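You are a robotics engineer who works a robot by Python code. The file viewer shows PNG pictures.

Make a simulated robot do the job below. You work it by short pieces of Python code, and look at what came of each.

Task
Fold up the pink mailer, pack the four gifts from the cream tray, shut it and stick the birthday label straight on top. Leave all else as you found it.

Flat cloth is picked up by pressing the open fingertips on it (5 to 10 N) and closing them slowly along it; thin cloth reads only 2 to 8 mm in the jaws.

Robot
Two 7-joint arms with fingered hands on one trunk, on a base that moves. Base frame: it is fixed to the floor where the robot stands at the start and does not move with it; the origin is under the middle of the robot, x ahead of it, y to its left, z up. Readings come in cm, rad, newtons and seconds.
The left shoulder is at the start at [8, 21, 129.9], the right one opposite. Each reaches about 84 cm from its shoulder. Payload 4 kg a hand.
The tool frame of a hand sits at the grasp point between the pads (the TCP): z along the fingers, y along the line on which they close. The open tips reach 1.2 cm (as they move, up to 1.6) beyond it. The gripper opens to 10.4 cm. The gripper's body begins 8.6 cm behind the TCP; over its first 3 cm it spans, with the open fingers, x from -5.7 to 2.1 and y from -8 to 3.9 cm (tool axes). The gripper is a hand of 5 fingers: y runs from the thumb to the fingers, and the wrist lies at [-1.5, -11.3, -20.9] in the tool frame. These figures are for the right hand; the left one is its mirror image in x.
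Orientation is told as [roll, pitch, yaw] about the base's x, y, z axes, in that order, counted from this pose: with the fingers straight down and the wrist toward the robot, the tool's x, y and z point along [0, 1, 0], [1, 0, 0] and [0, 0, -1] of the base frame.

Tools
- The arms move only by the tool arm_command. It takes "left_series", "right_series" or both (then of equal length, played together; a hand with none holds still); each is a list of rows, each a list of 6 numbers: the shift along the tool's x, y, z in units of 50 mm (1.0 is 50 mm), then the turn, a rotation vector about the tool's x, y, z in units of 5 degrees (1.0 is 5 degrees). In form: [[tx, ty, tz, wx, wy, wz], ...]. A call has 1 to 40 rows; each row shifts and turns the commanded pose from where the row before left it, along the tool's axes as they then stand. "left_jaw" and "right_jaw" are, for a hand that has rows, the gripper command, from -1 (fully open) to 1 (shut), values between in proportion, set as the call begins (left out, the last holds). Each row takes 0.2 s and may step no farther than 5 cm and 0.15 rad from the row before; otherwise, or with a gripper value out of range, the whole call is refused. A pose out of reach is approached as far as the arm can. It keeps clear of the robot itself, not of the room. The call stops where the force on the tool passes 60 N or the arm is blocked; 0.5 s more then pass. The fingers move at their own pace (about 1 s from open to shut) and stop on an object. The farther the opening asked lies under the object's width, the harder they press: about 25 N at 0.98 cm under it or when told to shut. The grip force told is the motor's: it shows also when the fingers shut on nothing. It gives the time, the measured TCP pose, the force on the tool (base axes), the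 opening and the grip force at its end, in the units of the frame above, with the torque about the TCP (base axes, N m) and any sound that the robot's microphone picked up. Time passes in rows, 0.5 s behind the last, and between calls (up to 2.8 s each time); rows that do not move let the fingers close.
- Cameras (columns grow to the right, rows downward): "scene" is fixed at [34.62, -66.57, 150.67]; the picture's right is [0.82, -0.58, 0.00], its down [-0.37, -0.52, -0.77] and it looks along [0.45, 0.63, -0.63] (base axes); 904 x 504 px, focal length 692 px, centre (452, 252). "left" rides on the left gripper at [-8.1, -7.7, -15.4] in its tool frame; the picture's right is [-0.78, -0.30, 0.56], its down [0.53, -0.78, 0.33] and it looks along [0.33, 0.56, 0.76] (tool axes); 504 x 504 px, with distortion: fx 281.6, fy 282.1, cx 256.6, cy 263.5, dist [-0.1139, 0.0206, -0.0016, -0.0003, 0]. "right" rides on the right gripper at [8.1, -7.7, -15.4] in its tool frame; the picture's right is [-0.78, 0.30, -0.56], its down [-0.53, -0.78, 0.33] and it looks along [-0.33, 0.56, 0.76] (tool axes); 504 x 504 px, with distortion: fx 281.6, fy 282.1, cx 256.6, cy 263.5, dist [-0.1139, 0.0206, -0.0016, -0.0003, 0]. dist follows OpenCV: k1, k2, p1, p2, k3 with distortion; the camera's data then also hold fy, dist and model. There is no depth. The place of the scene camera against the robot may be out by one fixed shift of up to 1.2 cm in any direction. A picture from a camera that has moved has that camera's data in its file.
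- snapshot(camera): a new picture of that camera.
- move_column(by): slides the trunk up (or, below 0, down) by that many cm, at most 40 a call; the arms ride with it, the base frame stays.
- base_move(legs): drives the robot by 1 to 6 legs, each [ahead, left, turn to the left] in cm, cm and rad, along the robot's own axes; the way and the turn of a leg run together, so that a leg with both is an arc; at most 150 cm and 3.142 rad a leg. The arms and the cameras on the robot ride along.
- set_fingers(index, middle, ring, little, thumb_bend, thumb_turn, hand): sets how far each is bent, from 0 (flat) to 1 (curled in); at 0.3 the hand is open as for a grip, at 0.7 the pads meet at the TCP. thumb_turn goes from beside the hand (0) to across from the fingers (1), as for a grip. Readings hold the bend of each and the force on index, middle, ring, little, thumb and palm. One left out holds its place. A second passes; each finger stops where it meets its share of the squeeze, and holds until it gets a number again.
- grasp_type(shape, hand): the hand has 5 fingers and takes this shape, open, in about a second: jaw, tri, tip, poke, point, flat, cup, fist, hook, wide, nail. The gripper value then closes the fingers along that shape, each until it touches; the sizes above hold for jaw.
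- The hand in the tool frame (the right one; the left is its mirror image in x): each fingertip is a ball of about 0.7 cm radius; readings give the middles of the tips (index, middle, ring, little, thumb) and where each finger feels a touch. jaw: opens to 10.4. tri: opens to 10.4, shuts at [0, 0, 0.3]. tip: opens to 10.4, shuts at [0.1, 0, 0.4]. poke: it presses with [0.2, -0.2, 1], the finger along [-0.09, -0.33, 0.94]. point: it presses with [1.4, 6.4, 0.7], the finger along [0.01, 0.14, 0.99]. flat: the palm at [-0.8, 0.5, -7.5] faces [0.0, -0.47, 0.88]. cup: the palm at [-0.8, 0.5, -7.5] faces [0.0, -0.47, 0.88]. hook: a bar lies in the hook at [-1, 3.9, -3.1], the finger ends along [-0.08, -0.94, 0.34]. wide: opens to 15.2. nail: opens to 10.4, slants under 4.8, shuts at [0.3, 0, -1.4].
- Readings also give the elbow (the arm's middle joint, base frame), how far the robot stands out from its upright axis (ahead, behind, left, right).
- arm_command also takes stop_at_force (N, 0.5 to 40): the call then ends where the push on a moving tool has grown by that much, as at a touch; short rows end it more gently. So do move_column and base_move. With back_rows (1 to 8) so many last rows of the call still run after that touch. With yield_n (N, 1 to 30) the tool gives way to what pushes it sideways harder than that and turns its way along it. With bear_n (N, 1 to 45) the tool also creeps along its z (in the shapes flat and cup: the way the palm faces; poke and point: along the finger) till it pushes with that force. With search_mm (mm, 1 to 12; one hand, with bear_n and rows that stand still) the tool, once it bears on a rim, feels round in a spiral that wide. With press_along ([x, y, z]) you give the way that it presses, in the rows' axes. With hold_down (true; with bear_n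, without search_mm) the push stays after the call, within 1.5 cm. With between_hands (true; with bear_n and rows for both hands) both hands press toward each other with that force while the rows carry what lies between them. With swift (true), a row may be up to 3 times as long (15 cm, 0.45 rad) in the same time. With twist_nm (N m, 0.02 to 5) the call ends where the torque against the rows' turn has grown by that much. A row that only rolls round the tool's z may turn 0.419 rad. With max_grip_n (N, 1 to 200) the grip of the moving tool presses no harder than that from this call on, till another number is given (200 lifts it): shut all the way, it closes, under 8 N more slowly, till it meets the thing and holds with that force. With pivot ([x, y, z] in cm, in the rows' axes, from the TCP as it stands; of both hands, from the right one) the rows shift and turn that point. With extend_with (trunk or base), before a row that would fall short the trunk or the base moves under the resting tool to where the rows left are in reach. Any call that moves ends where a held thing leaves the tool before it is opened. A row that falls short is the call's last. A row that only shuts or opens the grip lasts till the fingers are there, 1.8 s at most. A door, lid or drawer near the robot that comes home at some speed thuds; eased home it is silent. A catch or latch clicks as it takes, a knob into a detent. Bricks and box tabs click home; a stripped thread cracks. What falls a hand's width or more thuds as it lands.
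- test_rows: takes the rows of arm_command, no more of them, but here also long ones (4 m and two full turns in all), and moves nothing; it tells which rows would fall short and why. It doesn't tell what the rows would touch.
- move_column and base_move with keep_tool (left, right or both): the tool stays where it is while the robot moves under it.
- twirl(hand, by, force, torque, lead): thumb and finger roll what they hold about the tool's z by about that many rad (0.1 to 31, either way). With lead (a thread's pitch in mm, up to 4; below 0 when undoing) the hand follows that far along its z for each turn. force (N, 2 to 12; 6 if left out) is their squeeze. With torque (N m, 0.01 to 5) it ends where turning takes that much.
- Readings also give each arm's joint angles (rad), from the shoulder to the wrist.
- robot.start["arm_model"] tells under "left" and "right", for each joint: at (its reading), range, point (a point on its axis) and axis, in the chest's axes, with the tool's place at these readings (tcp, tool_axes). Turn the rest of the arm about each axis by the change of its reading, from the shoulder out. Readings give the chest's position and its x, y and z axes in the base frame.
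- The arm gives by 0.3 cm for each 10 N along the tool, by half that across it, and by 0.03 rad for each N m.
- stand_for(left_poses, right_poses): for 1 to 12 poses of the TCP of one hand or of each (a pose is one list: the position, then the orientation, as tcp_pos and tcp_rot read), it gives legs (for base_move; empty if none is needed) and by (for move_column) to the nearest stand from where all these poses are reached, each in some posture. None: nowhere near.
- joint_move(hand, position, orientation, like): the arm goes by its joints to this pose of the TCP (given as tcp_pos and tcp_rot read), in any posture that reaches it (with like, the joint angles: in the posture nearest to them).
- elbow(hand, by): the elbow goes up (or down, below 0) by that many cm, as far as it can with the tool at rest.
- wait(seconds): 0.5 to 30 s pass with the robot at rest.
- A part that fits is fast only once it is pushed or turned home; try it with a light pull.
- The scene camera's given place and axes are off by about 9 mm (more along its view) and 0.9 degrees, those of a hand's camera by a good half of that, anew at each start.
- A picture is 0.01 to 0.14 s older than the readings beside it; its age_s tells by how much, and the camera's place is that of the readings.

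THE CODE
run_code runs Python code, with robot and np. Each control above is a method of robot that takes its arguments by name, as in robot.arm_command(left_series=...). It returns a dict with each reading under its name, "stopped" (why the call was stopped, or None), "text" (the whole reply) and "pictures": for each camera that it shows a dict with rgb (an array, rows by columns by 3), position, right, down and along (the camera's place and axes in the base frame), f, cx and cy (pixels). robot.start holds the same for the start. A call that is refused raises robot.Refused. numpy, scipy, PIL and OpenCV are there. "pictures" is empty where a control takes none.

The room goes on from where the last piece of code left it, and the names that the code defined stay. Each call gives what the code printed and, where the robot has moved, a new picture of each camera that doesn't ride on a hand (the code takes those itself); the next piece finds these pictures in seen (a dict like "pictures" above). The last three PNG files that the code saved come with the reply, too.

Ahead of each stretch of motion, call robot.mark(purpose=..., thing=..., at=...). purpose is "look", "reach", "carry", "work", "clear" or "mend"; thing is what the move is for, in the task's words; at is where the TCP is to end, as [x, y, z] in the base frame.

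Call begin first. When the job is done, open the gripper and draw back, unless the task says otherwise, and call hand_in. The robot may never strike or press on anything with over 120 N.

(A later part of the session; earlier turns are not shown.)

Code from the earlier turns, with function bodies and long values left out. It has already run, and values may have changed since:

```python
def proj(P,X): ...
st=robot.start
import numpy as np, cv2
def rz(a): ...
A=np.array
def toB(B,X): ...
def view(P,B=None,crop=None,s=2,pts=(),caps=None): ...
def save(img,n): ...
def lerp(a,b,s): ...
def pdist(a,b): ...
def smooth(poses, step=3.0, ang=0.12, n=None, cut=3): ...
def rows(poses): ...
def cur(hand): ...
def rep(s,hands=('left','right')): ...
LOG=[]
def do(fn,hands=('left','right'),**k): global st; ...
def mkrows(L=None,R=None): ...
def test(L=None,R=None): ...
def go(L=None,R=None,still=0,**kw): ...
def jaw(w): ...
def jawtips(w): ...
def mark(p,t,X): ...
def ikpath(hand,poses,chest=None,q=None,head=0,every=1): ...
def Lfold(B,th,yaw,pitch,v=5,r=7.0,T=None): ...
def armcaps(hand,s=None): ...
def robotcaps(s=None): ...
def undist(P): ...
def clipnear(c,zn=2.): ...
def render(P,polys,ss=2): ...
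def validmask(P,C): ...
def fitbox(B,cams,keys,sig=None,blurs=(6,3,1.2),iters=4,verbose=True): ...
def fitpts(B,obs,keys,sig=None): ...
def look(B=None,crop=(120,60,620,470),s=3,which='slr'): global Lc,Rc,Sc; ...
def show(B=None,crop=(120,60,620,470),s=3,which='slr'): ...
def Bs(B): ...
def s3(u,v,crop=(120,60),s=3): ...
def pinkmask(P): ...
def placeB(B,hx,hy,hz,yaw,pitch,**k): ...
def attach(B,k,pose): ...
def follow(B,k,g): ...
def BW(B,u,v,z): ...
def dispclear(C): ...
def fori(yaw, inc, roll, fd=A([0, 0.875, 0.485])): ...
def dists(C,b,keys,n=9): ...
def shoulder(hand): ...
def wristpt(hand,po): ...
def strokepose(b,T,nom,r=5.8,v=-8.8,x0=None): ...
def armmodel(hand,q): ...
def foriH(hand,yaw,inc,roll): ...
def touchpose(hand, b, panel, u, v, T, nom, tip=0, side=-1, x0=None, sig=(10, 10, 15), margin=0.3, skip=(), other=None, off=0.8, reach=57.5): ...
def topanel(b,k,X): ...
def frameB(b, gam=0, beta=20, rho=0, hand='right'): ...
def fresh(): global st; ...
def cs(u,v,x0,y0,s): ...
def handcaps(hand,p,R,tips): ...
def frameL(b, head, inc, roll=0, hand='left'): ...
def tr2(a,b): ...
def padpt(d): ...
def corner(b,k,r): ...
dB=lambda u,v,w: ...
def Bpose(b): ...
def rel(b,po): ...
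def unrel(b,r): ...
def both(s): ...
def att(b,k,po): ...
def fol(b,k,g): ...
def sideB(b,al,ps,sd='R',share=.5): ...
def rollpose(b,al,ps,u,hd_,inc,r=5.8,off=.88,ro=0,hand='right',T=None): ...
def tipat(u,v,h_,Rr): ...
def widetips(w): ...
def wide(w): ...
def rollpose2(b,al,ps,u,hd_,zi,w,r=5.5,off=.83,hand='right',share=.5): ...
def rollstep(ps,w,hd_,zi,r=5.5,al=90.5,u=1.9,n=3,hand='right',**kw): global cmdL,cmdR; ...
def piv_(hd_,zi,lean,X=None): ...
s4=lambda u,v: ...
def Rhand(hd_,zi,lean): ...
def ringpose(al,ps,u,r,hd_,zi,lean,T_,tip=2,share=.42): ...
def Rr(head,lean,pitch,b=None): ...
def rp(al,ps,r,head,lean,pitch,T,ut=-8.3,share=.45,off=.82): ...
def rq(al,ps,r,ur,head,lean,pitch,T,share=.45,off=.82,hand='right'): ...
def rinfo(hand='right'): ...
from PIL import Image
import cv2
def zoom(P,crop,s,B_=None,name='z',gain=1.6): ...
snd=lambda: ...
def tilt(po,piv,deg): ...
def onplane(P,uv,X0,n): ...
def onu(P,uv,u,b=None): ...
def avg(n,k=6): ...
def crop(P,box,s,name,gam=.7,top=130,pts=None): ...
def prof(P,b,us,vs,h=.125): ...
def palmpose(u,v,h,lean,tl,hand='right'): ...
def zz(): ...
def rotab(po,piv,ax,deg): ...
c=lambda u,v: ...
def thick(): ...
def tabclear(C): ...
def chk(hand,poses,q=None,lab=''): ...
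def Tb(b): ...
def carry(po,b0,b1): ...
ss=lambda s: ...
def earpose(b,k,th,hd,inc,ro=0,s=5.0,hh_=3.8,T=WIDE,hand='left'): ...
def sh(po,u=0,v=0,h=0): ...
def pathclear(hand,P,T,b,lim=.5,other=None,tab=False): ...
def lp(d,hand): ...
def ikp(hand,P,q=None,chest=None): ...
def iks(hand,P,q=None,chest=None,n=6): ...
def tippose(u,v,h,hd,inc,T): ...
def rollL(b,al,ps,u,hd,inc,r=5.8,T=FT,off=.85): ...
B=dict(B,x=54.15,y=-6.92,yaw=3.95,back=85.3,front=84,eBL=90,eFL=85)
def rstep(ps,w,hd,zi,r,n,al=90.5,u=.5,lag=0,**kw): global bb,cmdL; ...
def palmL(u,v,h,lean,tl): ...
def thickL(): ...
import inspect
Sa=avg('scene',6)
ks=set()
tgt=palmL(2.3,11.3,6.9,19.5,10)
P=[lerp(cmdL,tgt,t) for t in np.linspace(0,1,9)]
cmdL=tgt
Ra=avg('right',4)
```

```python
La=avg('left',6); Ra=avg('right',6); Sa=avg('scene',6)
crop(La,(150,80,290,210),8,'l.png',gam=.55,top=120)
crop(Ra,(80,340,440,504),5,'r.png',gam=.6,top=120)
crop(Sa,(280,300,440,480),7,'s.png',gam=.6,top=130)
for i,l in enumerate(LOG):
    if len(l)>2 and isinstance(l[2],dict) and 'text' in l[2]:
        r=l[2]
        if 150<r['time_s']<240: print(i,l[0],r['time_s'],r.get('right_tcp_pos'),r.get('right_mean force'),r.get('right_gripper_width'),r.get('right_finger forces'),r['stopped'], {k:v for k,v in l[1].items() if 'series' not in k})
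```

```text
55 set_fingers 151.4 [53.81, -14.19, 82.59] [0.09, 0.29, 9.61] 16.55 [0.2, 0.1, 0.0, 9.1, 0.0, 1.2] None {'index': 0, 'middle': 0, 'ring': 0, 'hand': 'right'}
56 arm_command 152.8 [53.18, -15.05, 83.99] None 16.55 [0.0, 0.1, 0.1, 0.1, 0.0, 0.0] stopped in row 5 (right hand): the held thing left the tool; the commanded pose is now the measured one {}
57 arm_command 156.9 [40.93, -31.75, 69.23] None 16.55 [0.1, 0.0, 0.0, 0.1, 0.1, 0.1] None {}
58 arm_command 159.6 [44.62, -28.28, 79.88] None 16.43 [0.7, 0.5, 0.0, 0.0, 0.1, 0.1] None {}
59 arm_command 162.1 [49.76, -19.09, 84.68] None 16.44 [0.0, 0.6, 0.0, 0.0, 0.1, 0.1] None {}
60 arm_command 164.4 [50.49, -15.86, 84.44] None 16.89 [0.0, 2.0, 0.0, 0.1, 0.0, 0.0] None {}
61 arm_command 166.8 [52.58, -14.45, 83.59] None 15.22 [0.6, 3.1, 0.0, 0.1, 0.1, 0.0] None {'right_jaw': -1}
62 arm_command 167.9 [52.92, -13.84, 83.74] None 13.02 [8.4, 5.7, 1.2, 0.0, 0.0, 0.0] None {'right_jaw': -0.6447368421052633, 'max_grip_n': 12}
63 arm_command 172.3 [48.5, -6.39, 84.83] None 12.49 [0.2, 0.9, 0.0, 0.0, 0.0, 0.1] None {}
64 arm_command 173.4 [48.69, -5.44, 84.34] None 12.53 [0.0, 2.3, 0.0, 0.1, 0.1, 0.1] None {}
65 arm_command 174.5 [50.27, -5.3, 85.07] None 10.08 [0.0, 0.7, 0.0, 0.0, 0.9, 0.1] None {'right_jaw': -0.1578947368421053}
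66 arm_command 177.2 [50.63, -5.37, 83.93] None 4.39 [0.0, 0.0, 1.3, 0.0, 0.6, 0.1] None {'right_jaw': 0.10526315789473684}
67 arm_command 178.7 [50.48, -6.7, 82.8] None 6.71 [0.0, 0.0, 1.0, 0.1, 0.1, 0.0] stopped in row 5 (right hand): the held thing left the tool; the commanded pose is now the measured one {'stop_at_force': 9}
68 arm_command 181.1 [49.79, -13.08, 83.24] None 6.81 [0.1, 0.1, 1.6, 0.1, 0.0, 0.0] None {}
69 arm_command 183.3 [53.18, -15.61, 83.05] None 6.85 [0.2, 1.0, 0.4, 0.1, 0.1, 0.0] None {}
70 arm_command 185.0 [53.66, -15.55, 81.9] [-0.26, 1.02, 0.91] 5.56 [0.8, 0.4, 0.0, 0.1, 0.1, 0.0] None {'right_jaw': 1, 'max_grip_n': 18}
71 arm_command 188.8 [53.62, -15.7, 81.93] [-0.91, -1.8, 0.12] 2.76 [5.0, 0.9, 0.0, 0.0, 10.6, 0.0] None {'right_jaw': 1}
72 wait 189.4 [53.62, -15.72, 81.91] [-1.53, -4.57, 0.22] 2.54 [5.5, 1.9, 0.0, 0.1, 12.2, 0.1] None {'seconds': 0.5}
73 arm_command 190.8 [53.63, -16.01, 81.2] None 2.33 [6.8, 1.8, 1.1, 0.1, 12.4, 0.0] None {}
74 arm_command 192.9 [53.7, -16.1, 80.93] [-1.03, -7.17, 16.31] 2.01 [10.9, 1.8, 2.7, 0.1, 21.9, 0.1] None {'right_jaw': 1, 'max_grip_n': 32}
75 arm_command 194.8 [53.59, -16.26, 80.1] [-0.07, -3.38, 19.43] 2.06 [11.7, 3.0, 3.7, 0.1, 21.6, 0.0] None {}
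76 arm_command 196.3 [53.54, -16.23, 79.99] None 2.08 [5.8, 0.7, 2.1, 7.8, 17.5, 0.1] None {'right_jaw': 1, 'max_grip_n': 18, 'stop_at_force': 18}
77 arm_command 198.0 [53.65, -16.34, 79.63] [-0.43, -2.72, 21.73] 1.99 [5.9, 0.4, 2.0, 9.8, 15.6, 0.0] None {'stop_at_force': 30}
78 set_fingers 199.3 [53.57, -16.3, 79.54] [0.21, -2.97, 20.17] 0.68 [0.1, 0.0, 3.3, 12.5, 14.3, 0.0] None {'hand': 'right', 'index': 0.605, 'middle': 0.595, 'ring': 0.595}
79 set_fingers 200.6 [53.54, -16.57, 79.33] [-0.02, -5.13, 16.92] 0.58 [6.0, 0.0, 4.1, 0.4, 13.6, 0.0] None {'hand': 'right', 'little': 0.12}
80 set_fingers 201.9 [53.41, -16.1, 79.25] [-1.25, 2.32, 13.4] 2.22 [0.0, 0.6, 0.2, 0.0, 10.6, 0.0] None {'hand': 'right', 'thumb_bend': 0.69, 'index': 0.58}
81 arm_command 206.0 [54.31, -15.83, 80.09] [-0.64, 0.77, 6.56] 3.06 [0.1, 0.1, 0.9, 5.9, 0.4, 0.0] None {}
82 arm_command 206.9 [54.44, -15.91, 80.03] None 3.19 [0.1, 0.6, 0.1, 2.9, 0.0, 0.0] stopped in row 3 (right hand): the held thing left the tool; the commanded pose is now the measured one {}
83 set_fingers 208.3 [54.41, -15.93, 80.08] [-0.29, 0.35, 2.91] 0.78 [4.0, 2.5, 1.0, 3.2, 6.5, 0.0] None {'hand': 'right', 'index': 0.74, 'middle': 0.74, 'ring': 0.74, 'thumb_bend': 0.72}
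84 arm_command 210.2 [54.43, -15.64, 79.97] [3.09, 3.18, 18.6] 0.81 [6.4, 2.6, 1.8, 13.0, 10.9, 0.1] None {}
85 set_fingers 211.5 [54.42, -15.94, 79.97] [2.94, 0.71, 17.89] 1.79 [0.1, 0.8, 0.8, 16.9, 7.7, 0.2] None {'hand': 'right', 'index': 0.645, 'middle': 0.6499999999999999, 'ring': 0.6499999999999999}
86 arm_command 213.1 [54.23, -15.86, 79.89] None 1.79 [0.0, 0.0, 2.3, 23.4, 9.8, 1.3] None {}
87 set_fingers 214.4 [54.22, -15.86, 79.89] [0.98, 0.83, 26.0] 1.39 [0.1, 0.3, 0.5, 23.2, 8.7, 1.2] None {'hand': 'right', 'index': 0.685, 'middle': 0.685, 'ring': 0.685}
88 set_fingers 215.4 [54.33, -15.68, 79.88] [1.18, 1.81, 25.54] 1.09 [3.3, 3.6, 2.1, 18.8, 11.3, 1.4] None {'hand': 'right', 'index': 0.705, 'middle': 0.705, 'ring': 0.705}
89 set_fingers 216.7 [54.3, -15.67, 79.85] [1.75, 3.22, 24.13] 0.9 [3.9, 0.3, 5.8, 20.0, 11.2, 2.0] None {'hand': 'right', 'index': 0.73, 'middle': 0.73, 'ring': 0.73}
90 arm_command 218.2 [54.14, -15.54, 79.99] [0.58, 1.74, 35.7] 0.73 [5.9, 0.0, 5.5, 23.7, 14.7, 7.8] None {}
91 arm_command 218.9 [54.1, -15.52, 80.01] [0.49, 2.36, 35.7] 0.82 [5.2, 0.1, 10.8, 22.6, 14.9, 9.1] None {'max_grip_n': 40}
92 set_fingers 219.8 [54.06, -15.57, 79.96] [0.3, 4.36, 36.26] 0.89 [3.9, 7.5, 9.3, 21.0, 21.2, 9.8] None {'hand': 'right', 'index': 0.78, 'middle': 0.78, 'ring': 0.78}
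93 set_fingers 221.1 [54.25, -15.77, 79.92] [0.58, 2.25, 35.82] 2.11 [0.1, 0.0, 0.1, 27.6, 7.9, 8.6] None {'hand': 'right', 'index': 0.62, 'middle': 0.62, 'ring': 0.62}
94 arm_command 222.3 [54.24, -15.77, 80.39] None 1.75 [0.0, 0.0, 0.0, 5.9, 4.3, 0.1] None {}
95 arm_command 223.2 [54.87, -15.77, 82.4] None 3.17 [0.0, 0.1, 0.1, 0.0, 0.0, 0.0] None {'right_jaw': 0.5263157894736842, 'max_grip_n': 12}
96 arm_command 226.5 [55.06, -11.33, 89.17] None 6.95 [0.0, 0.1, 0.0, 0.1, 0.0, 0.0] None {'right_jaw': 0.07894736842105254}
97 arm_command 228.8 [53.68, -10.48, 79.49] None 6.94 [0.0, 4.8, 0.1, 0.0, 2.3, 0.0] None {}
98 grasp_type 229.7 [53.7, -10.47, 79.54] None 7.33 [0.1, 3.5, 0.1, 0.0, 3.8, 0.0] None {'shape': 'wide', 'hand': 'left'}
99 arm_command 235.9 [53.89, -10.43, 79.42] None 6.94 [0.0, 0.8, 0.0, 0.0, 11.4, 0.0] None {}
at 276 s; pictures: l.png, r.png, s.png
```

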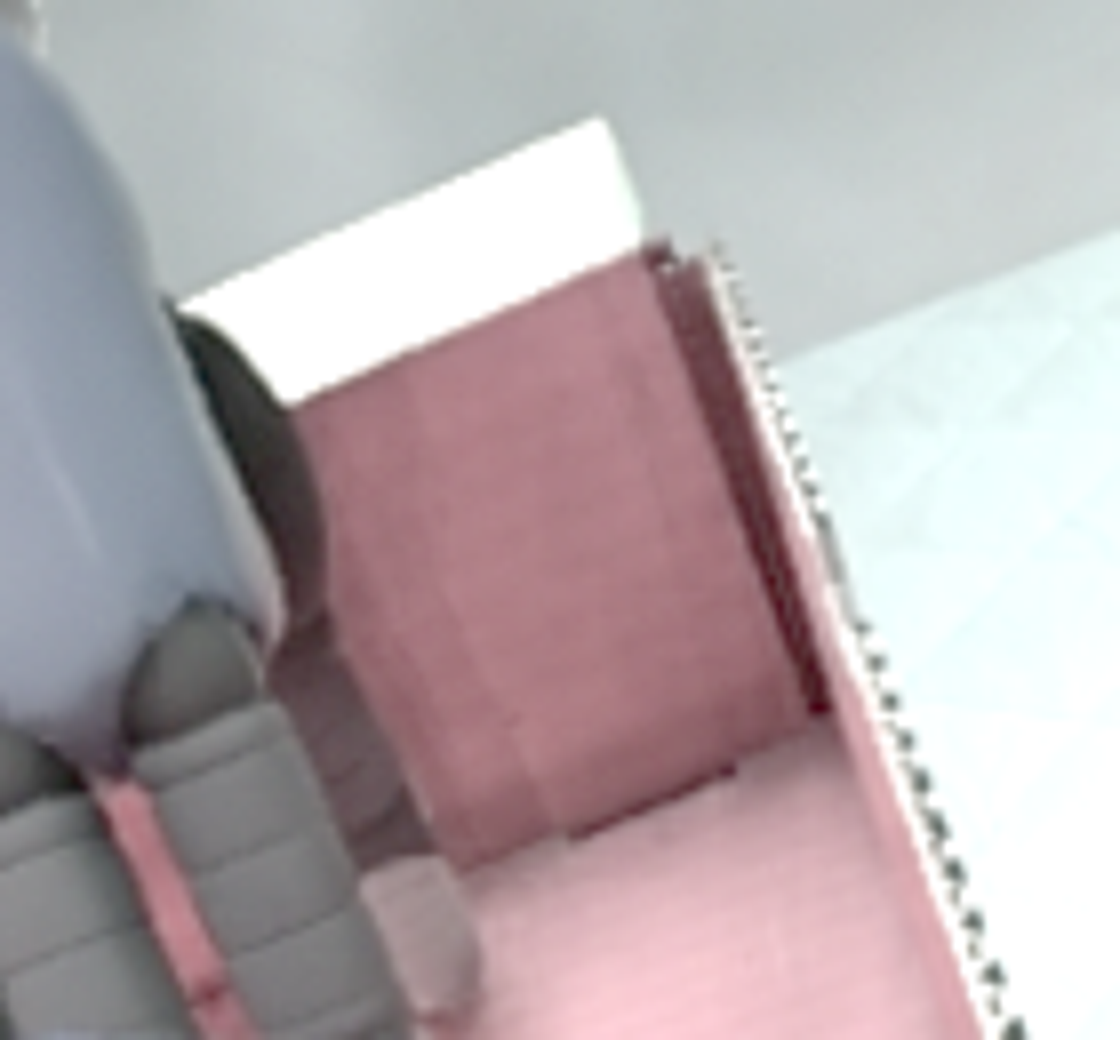

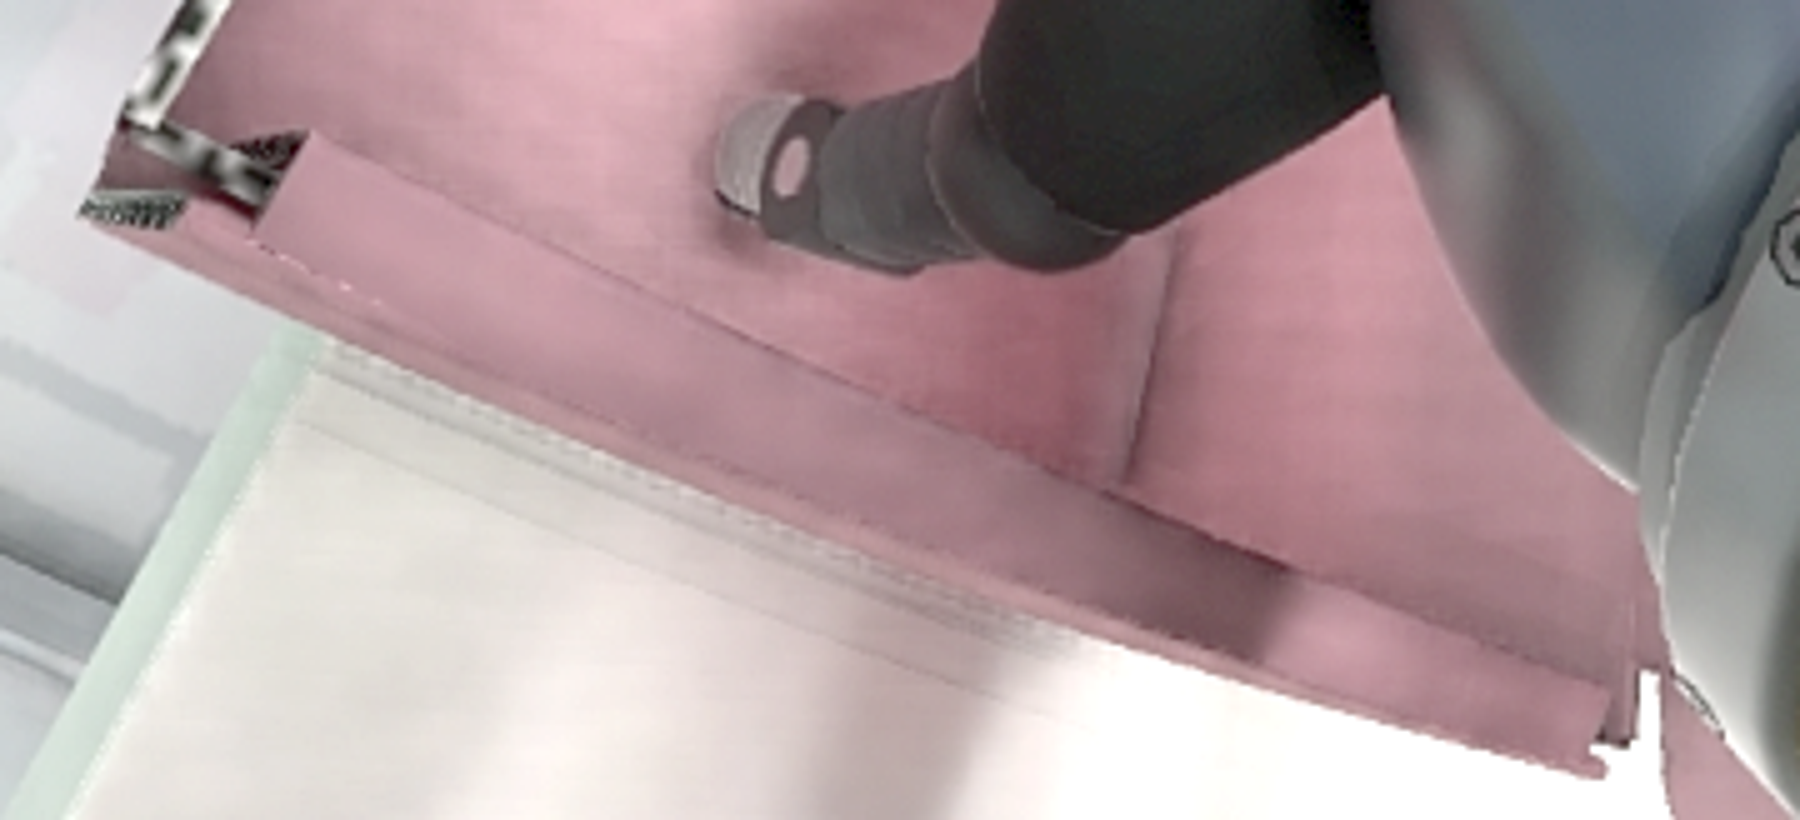

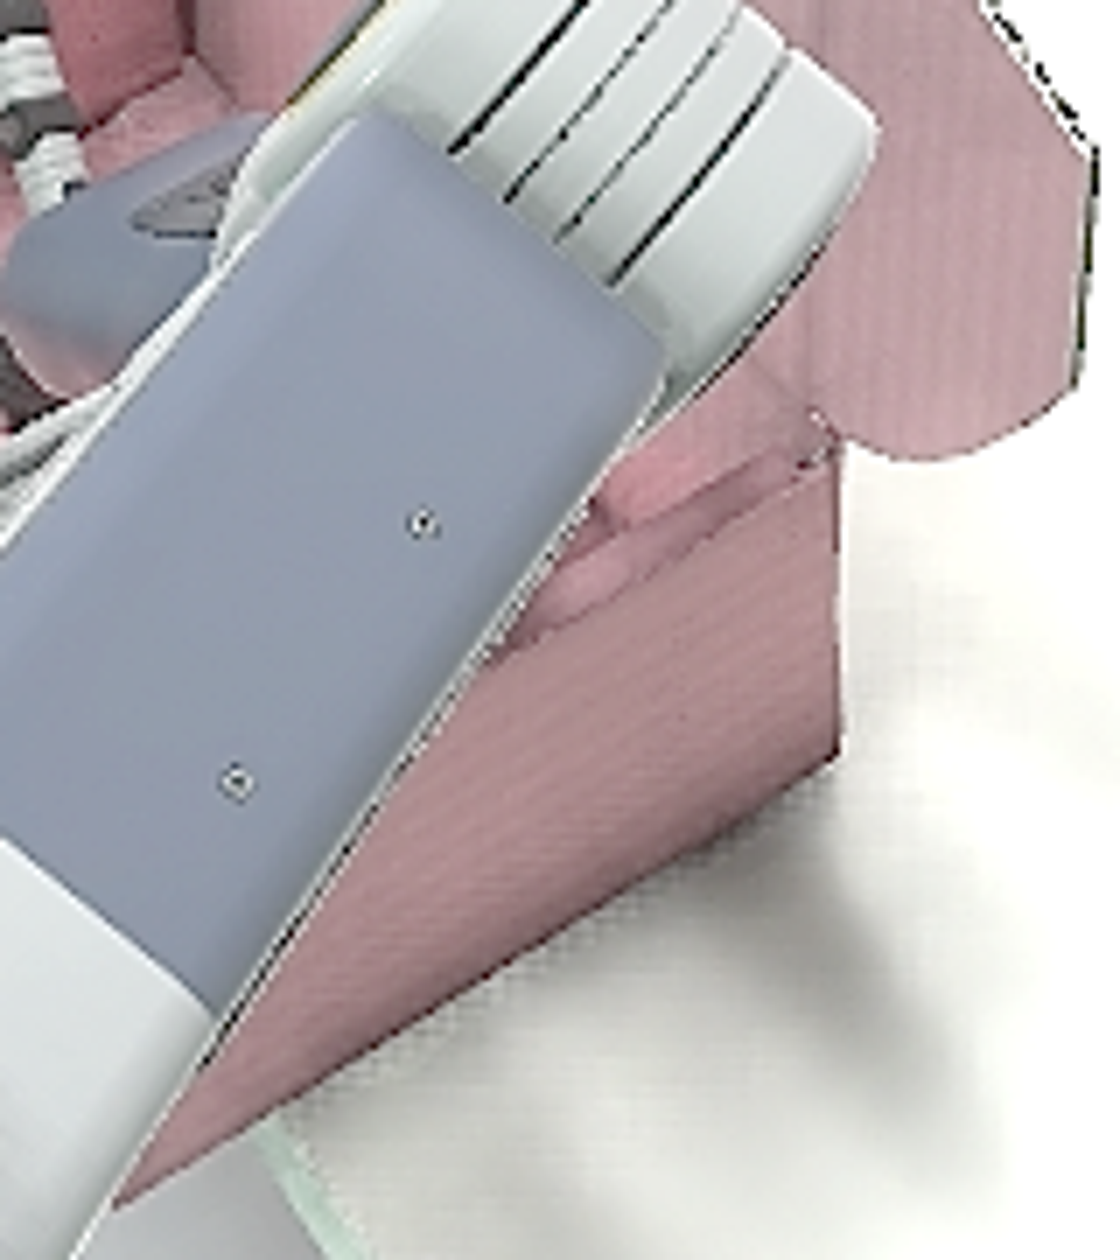

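```python
B.update(oL=90,sL=90,iL=90,eFL=90,eBL=90)
R_before=avg('right',8)
a=palmL(2.3,11.3,8.8,17,10)
b=sh(a,0.6,0,4); c=sh(palmL(2.3,11.3,8.8,12,6),1.0,1.5,9.5)
P=[lerp(cmdL,a,t) for t in (0,.33,.66,1)]+[a]+smooth([a,b,c],step=1.6)[1:]
print(len(P)); iks('left',P); print(pathclear('left',P[5:],widetips(4.5),B,.6))
```

```text
13
  0 e 0.02 q [ 0.47  0.82 -0.93  1.21  1.49 -1.55 -0.88] elb [28. 32. 90.] wr [55. 20. 96.]
  2 e 0.0 q [ 0.48  0.83 -0.93  1.24  1.48 -1.55 -0.86] elb [28. 32. 90.] wr [54. 20. 98.]
  4 e 0.0 q [ 0.49  0.83 -0.93  1.26  1.48 -1.55 -0.85] elb [28. 32. 90.] wr [54. 20. 98.]
  6 e 0.0 q [ 0.48  0.88 -0.92  1.27  1.51 -1.57 -0.81] elb [29. 33. 91.] wr [ 55.  20. 101.]
  8 e 0.0 q [ 0.49  0.95 -0.92  1.3   1.55 -1.59 -0.77] elb [30. 33. 93.] wr [ 55.  20. 104.]
  10 e 0.0 q [ 0.5   1.02 -0.93  1.33  1.57 -1.61 -0.73] elb [31. 34. 95.] wr [ 55.  20. 107.]
  12 e 0.0 q [ 0.51  1.07 -0.94  1.34  1.58 -1.62 -0.72] elb [32. 35. 96.] wr [ 54.  20. 109.]
  max err 0.02 elb y 32.0 35.0 elb z 90.0 q6 -1.62 q4 1.21 1.34 q5 1.48 1.58 q7 -0.88 -0.72
{'eBL': (0.41, 'lit1', 0), 'oL': (-0.29, 'lit1', 0), 'sL': (-0.5, 'lit1', 0), 'iL': (-0.5, 'lit1', 0)}
at 276 s; pictures: none, as the robot has not moved
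```

```python
mark('clear','pink mailer: left wall',c[0])
s=go(L=P,left_jaw=wide(4.5),max_grip_n=12); cmdL=c
snd()
R_after=avg('right',8); La=avg('left',6)
crop(R_before,(230,70,430,250),4.5,'a.png',gam=.6,top=110); crop(R_after,(230,70,430,250),4.5,'b.png',gam=.6,top=110)
Image.fromarray(np.hstack([A(Image.open('a.png')),A(Image.open('b.png'))]).astype(np.uint8)).save('r.png')
crop(La,(100,60,400,360),4,'l.png',gam=.6,top=120)
import os; os.remove('a.png'); os.remove('b.png')
```

```text
t 279.2 stopped: None
  left p [50.11, 6.65, 90.16] rpy [-12.   -5.6 -83.5] F [0.1, 0.0, -0.3] w 4.57 ff [0.0, 0.0, 0.1, 0.0, 0.0, 0.0] elb [31.59, 34.23, 94.93] q [ 0.5   1.03 -0.88  1.37  1.53 -1.66 -0.7 ]
  > right_touch: [[0.93, 4.52, 1.05], [-1.13, 4.36, 1.16], -, -, [0.3, -4.67, 1.08]]
  > left joints allow a turn about the tool's z of: [1.396, -3.84]
  err left [0.03 0.06 0.26] 0.4
[]
at 279 s; pictures: scene, r.png, l.png
```

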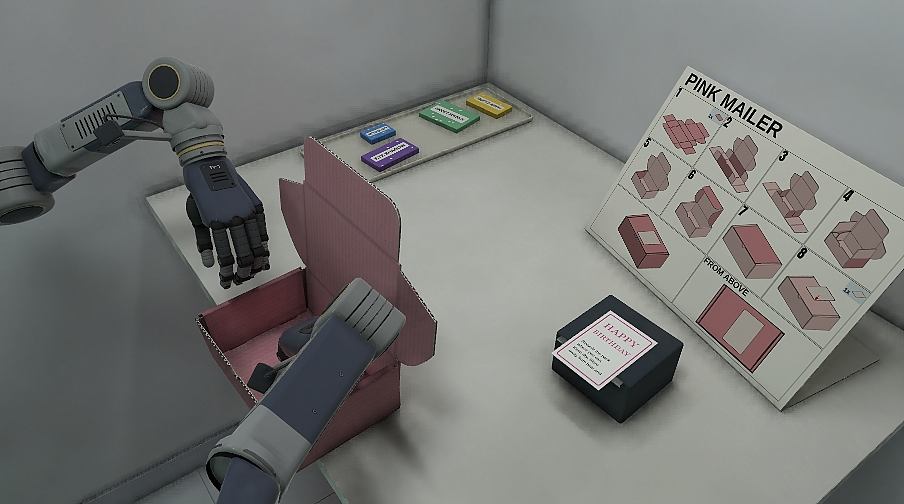

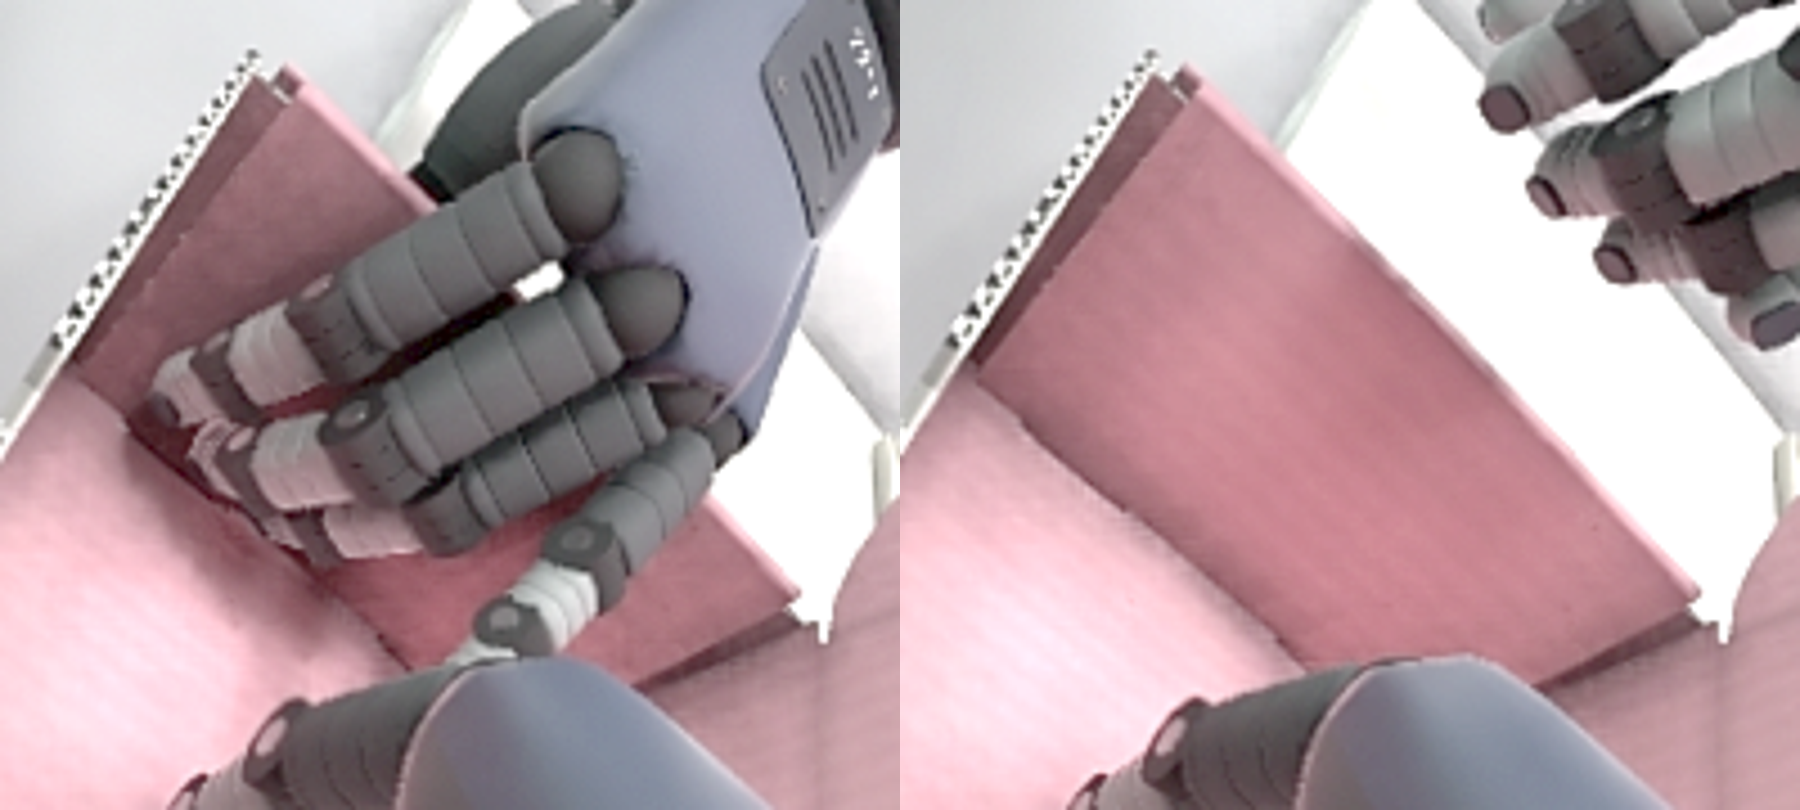

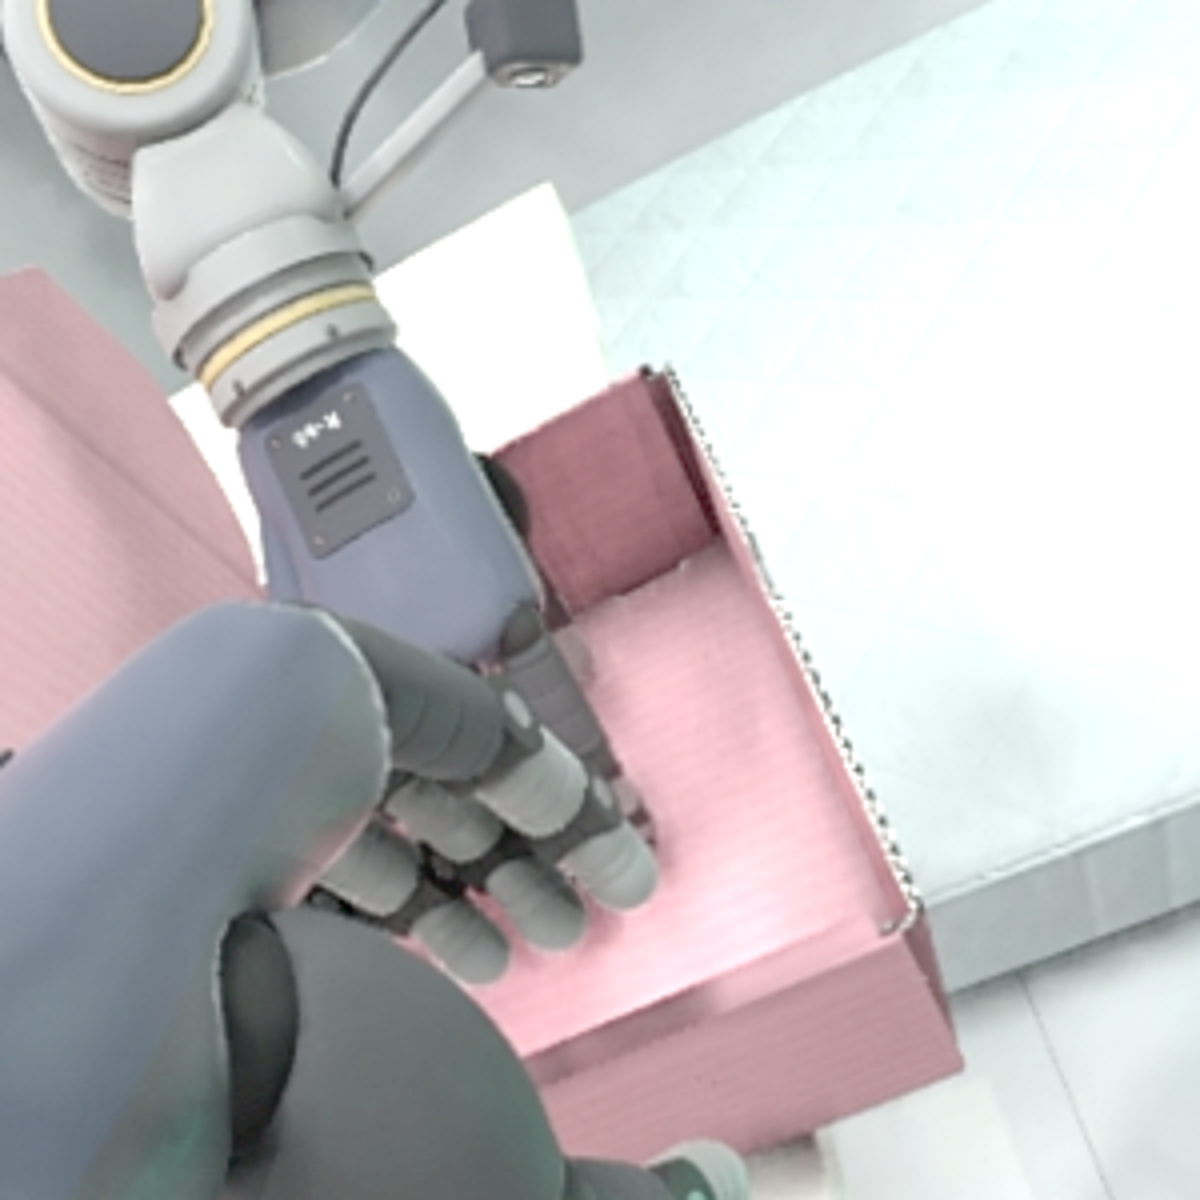

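```python
La=avg('left',16); Ra=avg('right',16); Sa=avg('scene',16)
def wallview(P,v,u0,u1,h0,h1,s=80):
    us=u0+(np.arange(int((u1-u0)*s))+.5)/s; hs=h1-(np.arange(int((h1-h0)*s))+.5)/s
    U,H=np.meshgrid(us,hs); X=A([B['x'],B['y'],B['z']])+np.stack([U.ravel(),np.full(U.size,v),H.ravel()],1)@rz(B['yaw']).T
    uv=proj(P,X).astype(np.float32)
    o=cv2.remap(P['rgb'],uv[:,0].reshape(U.shape),uv[:,1].reshape(U.shape),cv2.INTER_CUBIC)
    o=np.clip(255*(o.astype(float)/120)**.7,0,255).astype(np.uint8); o=np.ascontiguousarray(o)
    for h in range(int(np.ceil(h0)),int(h1)+1):
        y=int((h1-h)*s); cv2.line(o,(0,y),(15,y),(255,255,0),1); cv2.putText(o,str(h),(17,y+4),0,.5,(255,255,0),1)
    for u in range(int(np.ceil(u0)),int(u1)+1):
        x=int((u-u0)*s); cv2.line(o,(x,0),(x,10),(255,255,0),1); cv2.putText(o,str(u),(x-8,24),0,.5,(255,255,0),1)
    return o
a=wallview(Ra,10.8,-8.5,1.5,-1.5,9.5,80); b=wallview(La,-10.8,-8.5,1.5,-1.5,9.5,80)
Image.fromarray(np.hstack([a,b])).save('cmp.png')
print(toB(B,A(Ra['position'])),toB(B,A(La['position'])))
crop(Sa,(190,255,320,385),9,'s.png',gam=.6,top=130)
```

```text
[ -8.8  -11.25  17.43] [-8.13 22.93 28.17]
at 279 s; pictures: cmp.png, s.png
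```

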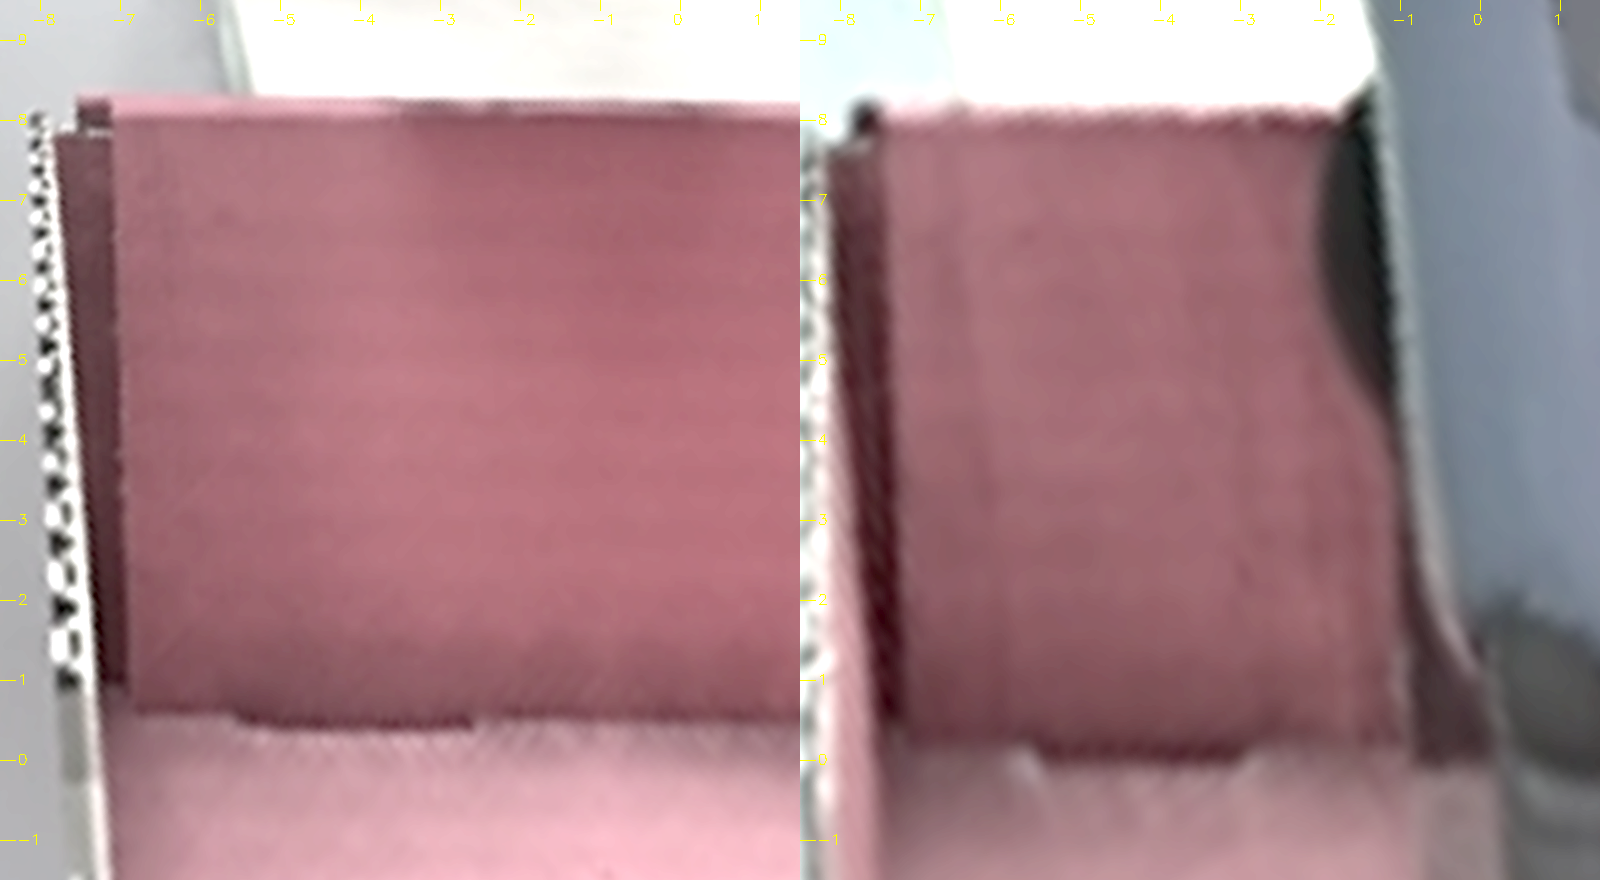

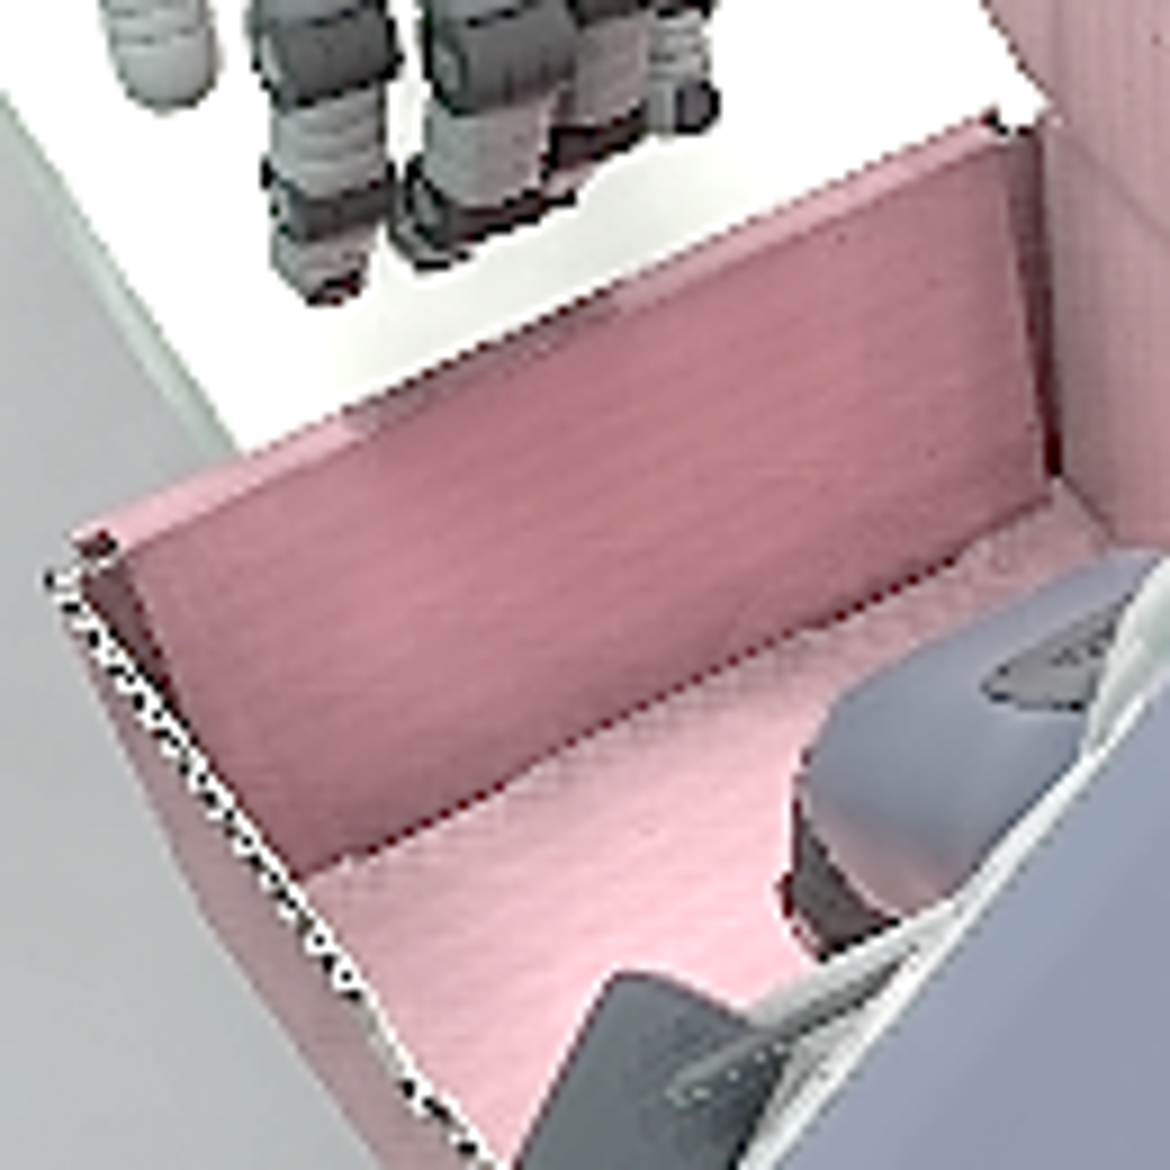

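```python
B2=fitbox(dict(B),[Sa,La,Ra],['x','y','yaw','front','back','lid'],blurs=(3,1.2))
print(B2)
save(np.hstack([view(La,B2,(100,60,400,360),3),view(Ra,B2,(80,60,504,484),900/424)[:900]]),'v.png') if False else None
a=view(La,B2,(100,60,400,360),3); b=view(Ra,B2,(60,54,510,504),2); c_=view(Sa,B2,(170,120,470,480),2.5)
print(type(a),getattr(a,'shape',None))
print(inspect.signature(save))
```

```text
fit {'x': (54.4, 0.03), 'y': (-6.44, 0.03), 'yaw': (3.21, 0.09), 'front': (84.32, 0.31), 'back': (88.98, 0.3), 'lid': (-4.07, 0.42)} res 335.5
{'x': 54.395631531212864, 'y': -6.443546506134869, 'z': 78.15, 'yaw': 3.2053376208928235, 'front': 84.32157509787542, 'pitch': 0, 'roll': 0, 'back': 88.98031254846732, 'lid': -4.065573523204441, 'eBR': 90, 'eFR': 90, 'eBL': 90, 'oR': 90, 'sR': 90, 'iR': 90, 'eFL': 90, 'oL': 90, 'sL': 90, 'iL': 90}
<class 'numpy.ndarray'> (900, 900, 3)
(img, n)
at 279 s; pictures: none, as the robot has not moved
```

```python
Image.fromarray(np.hstack([a,b])).save('v.png'); Image.fromarray(c_).save('s.png')
```

```text
at 279 s; pictures: v.png, s.png
```

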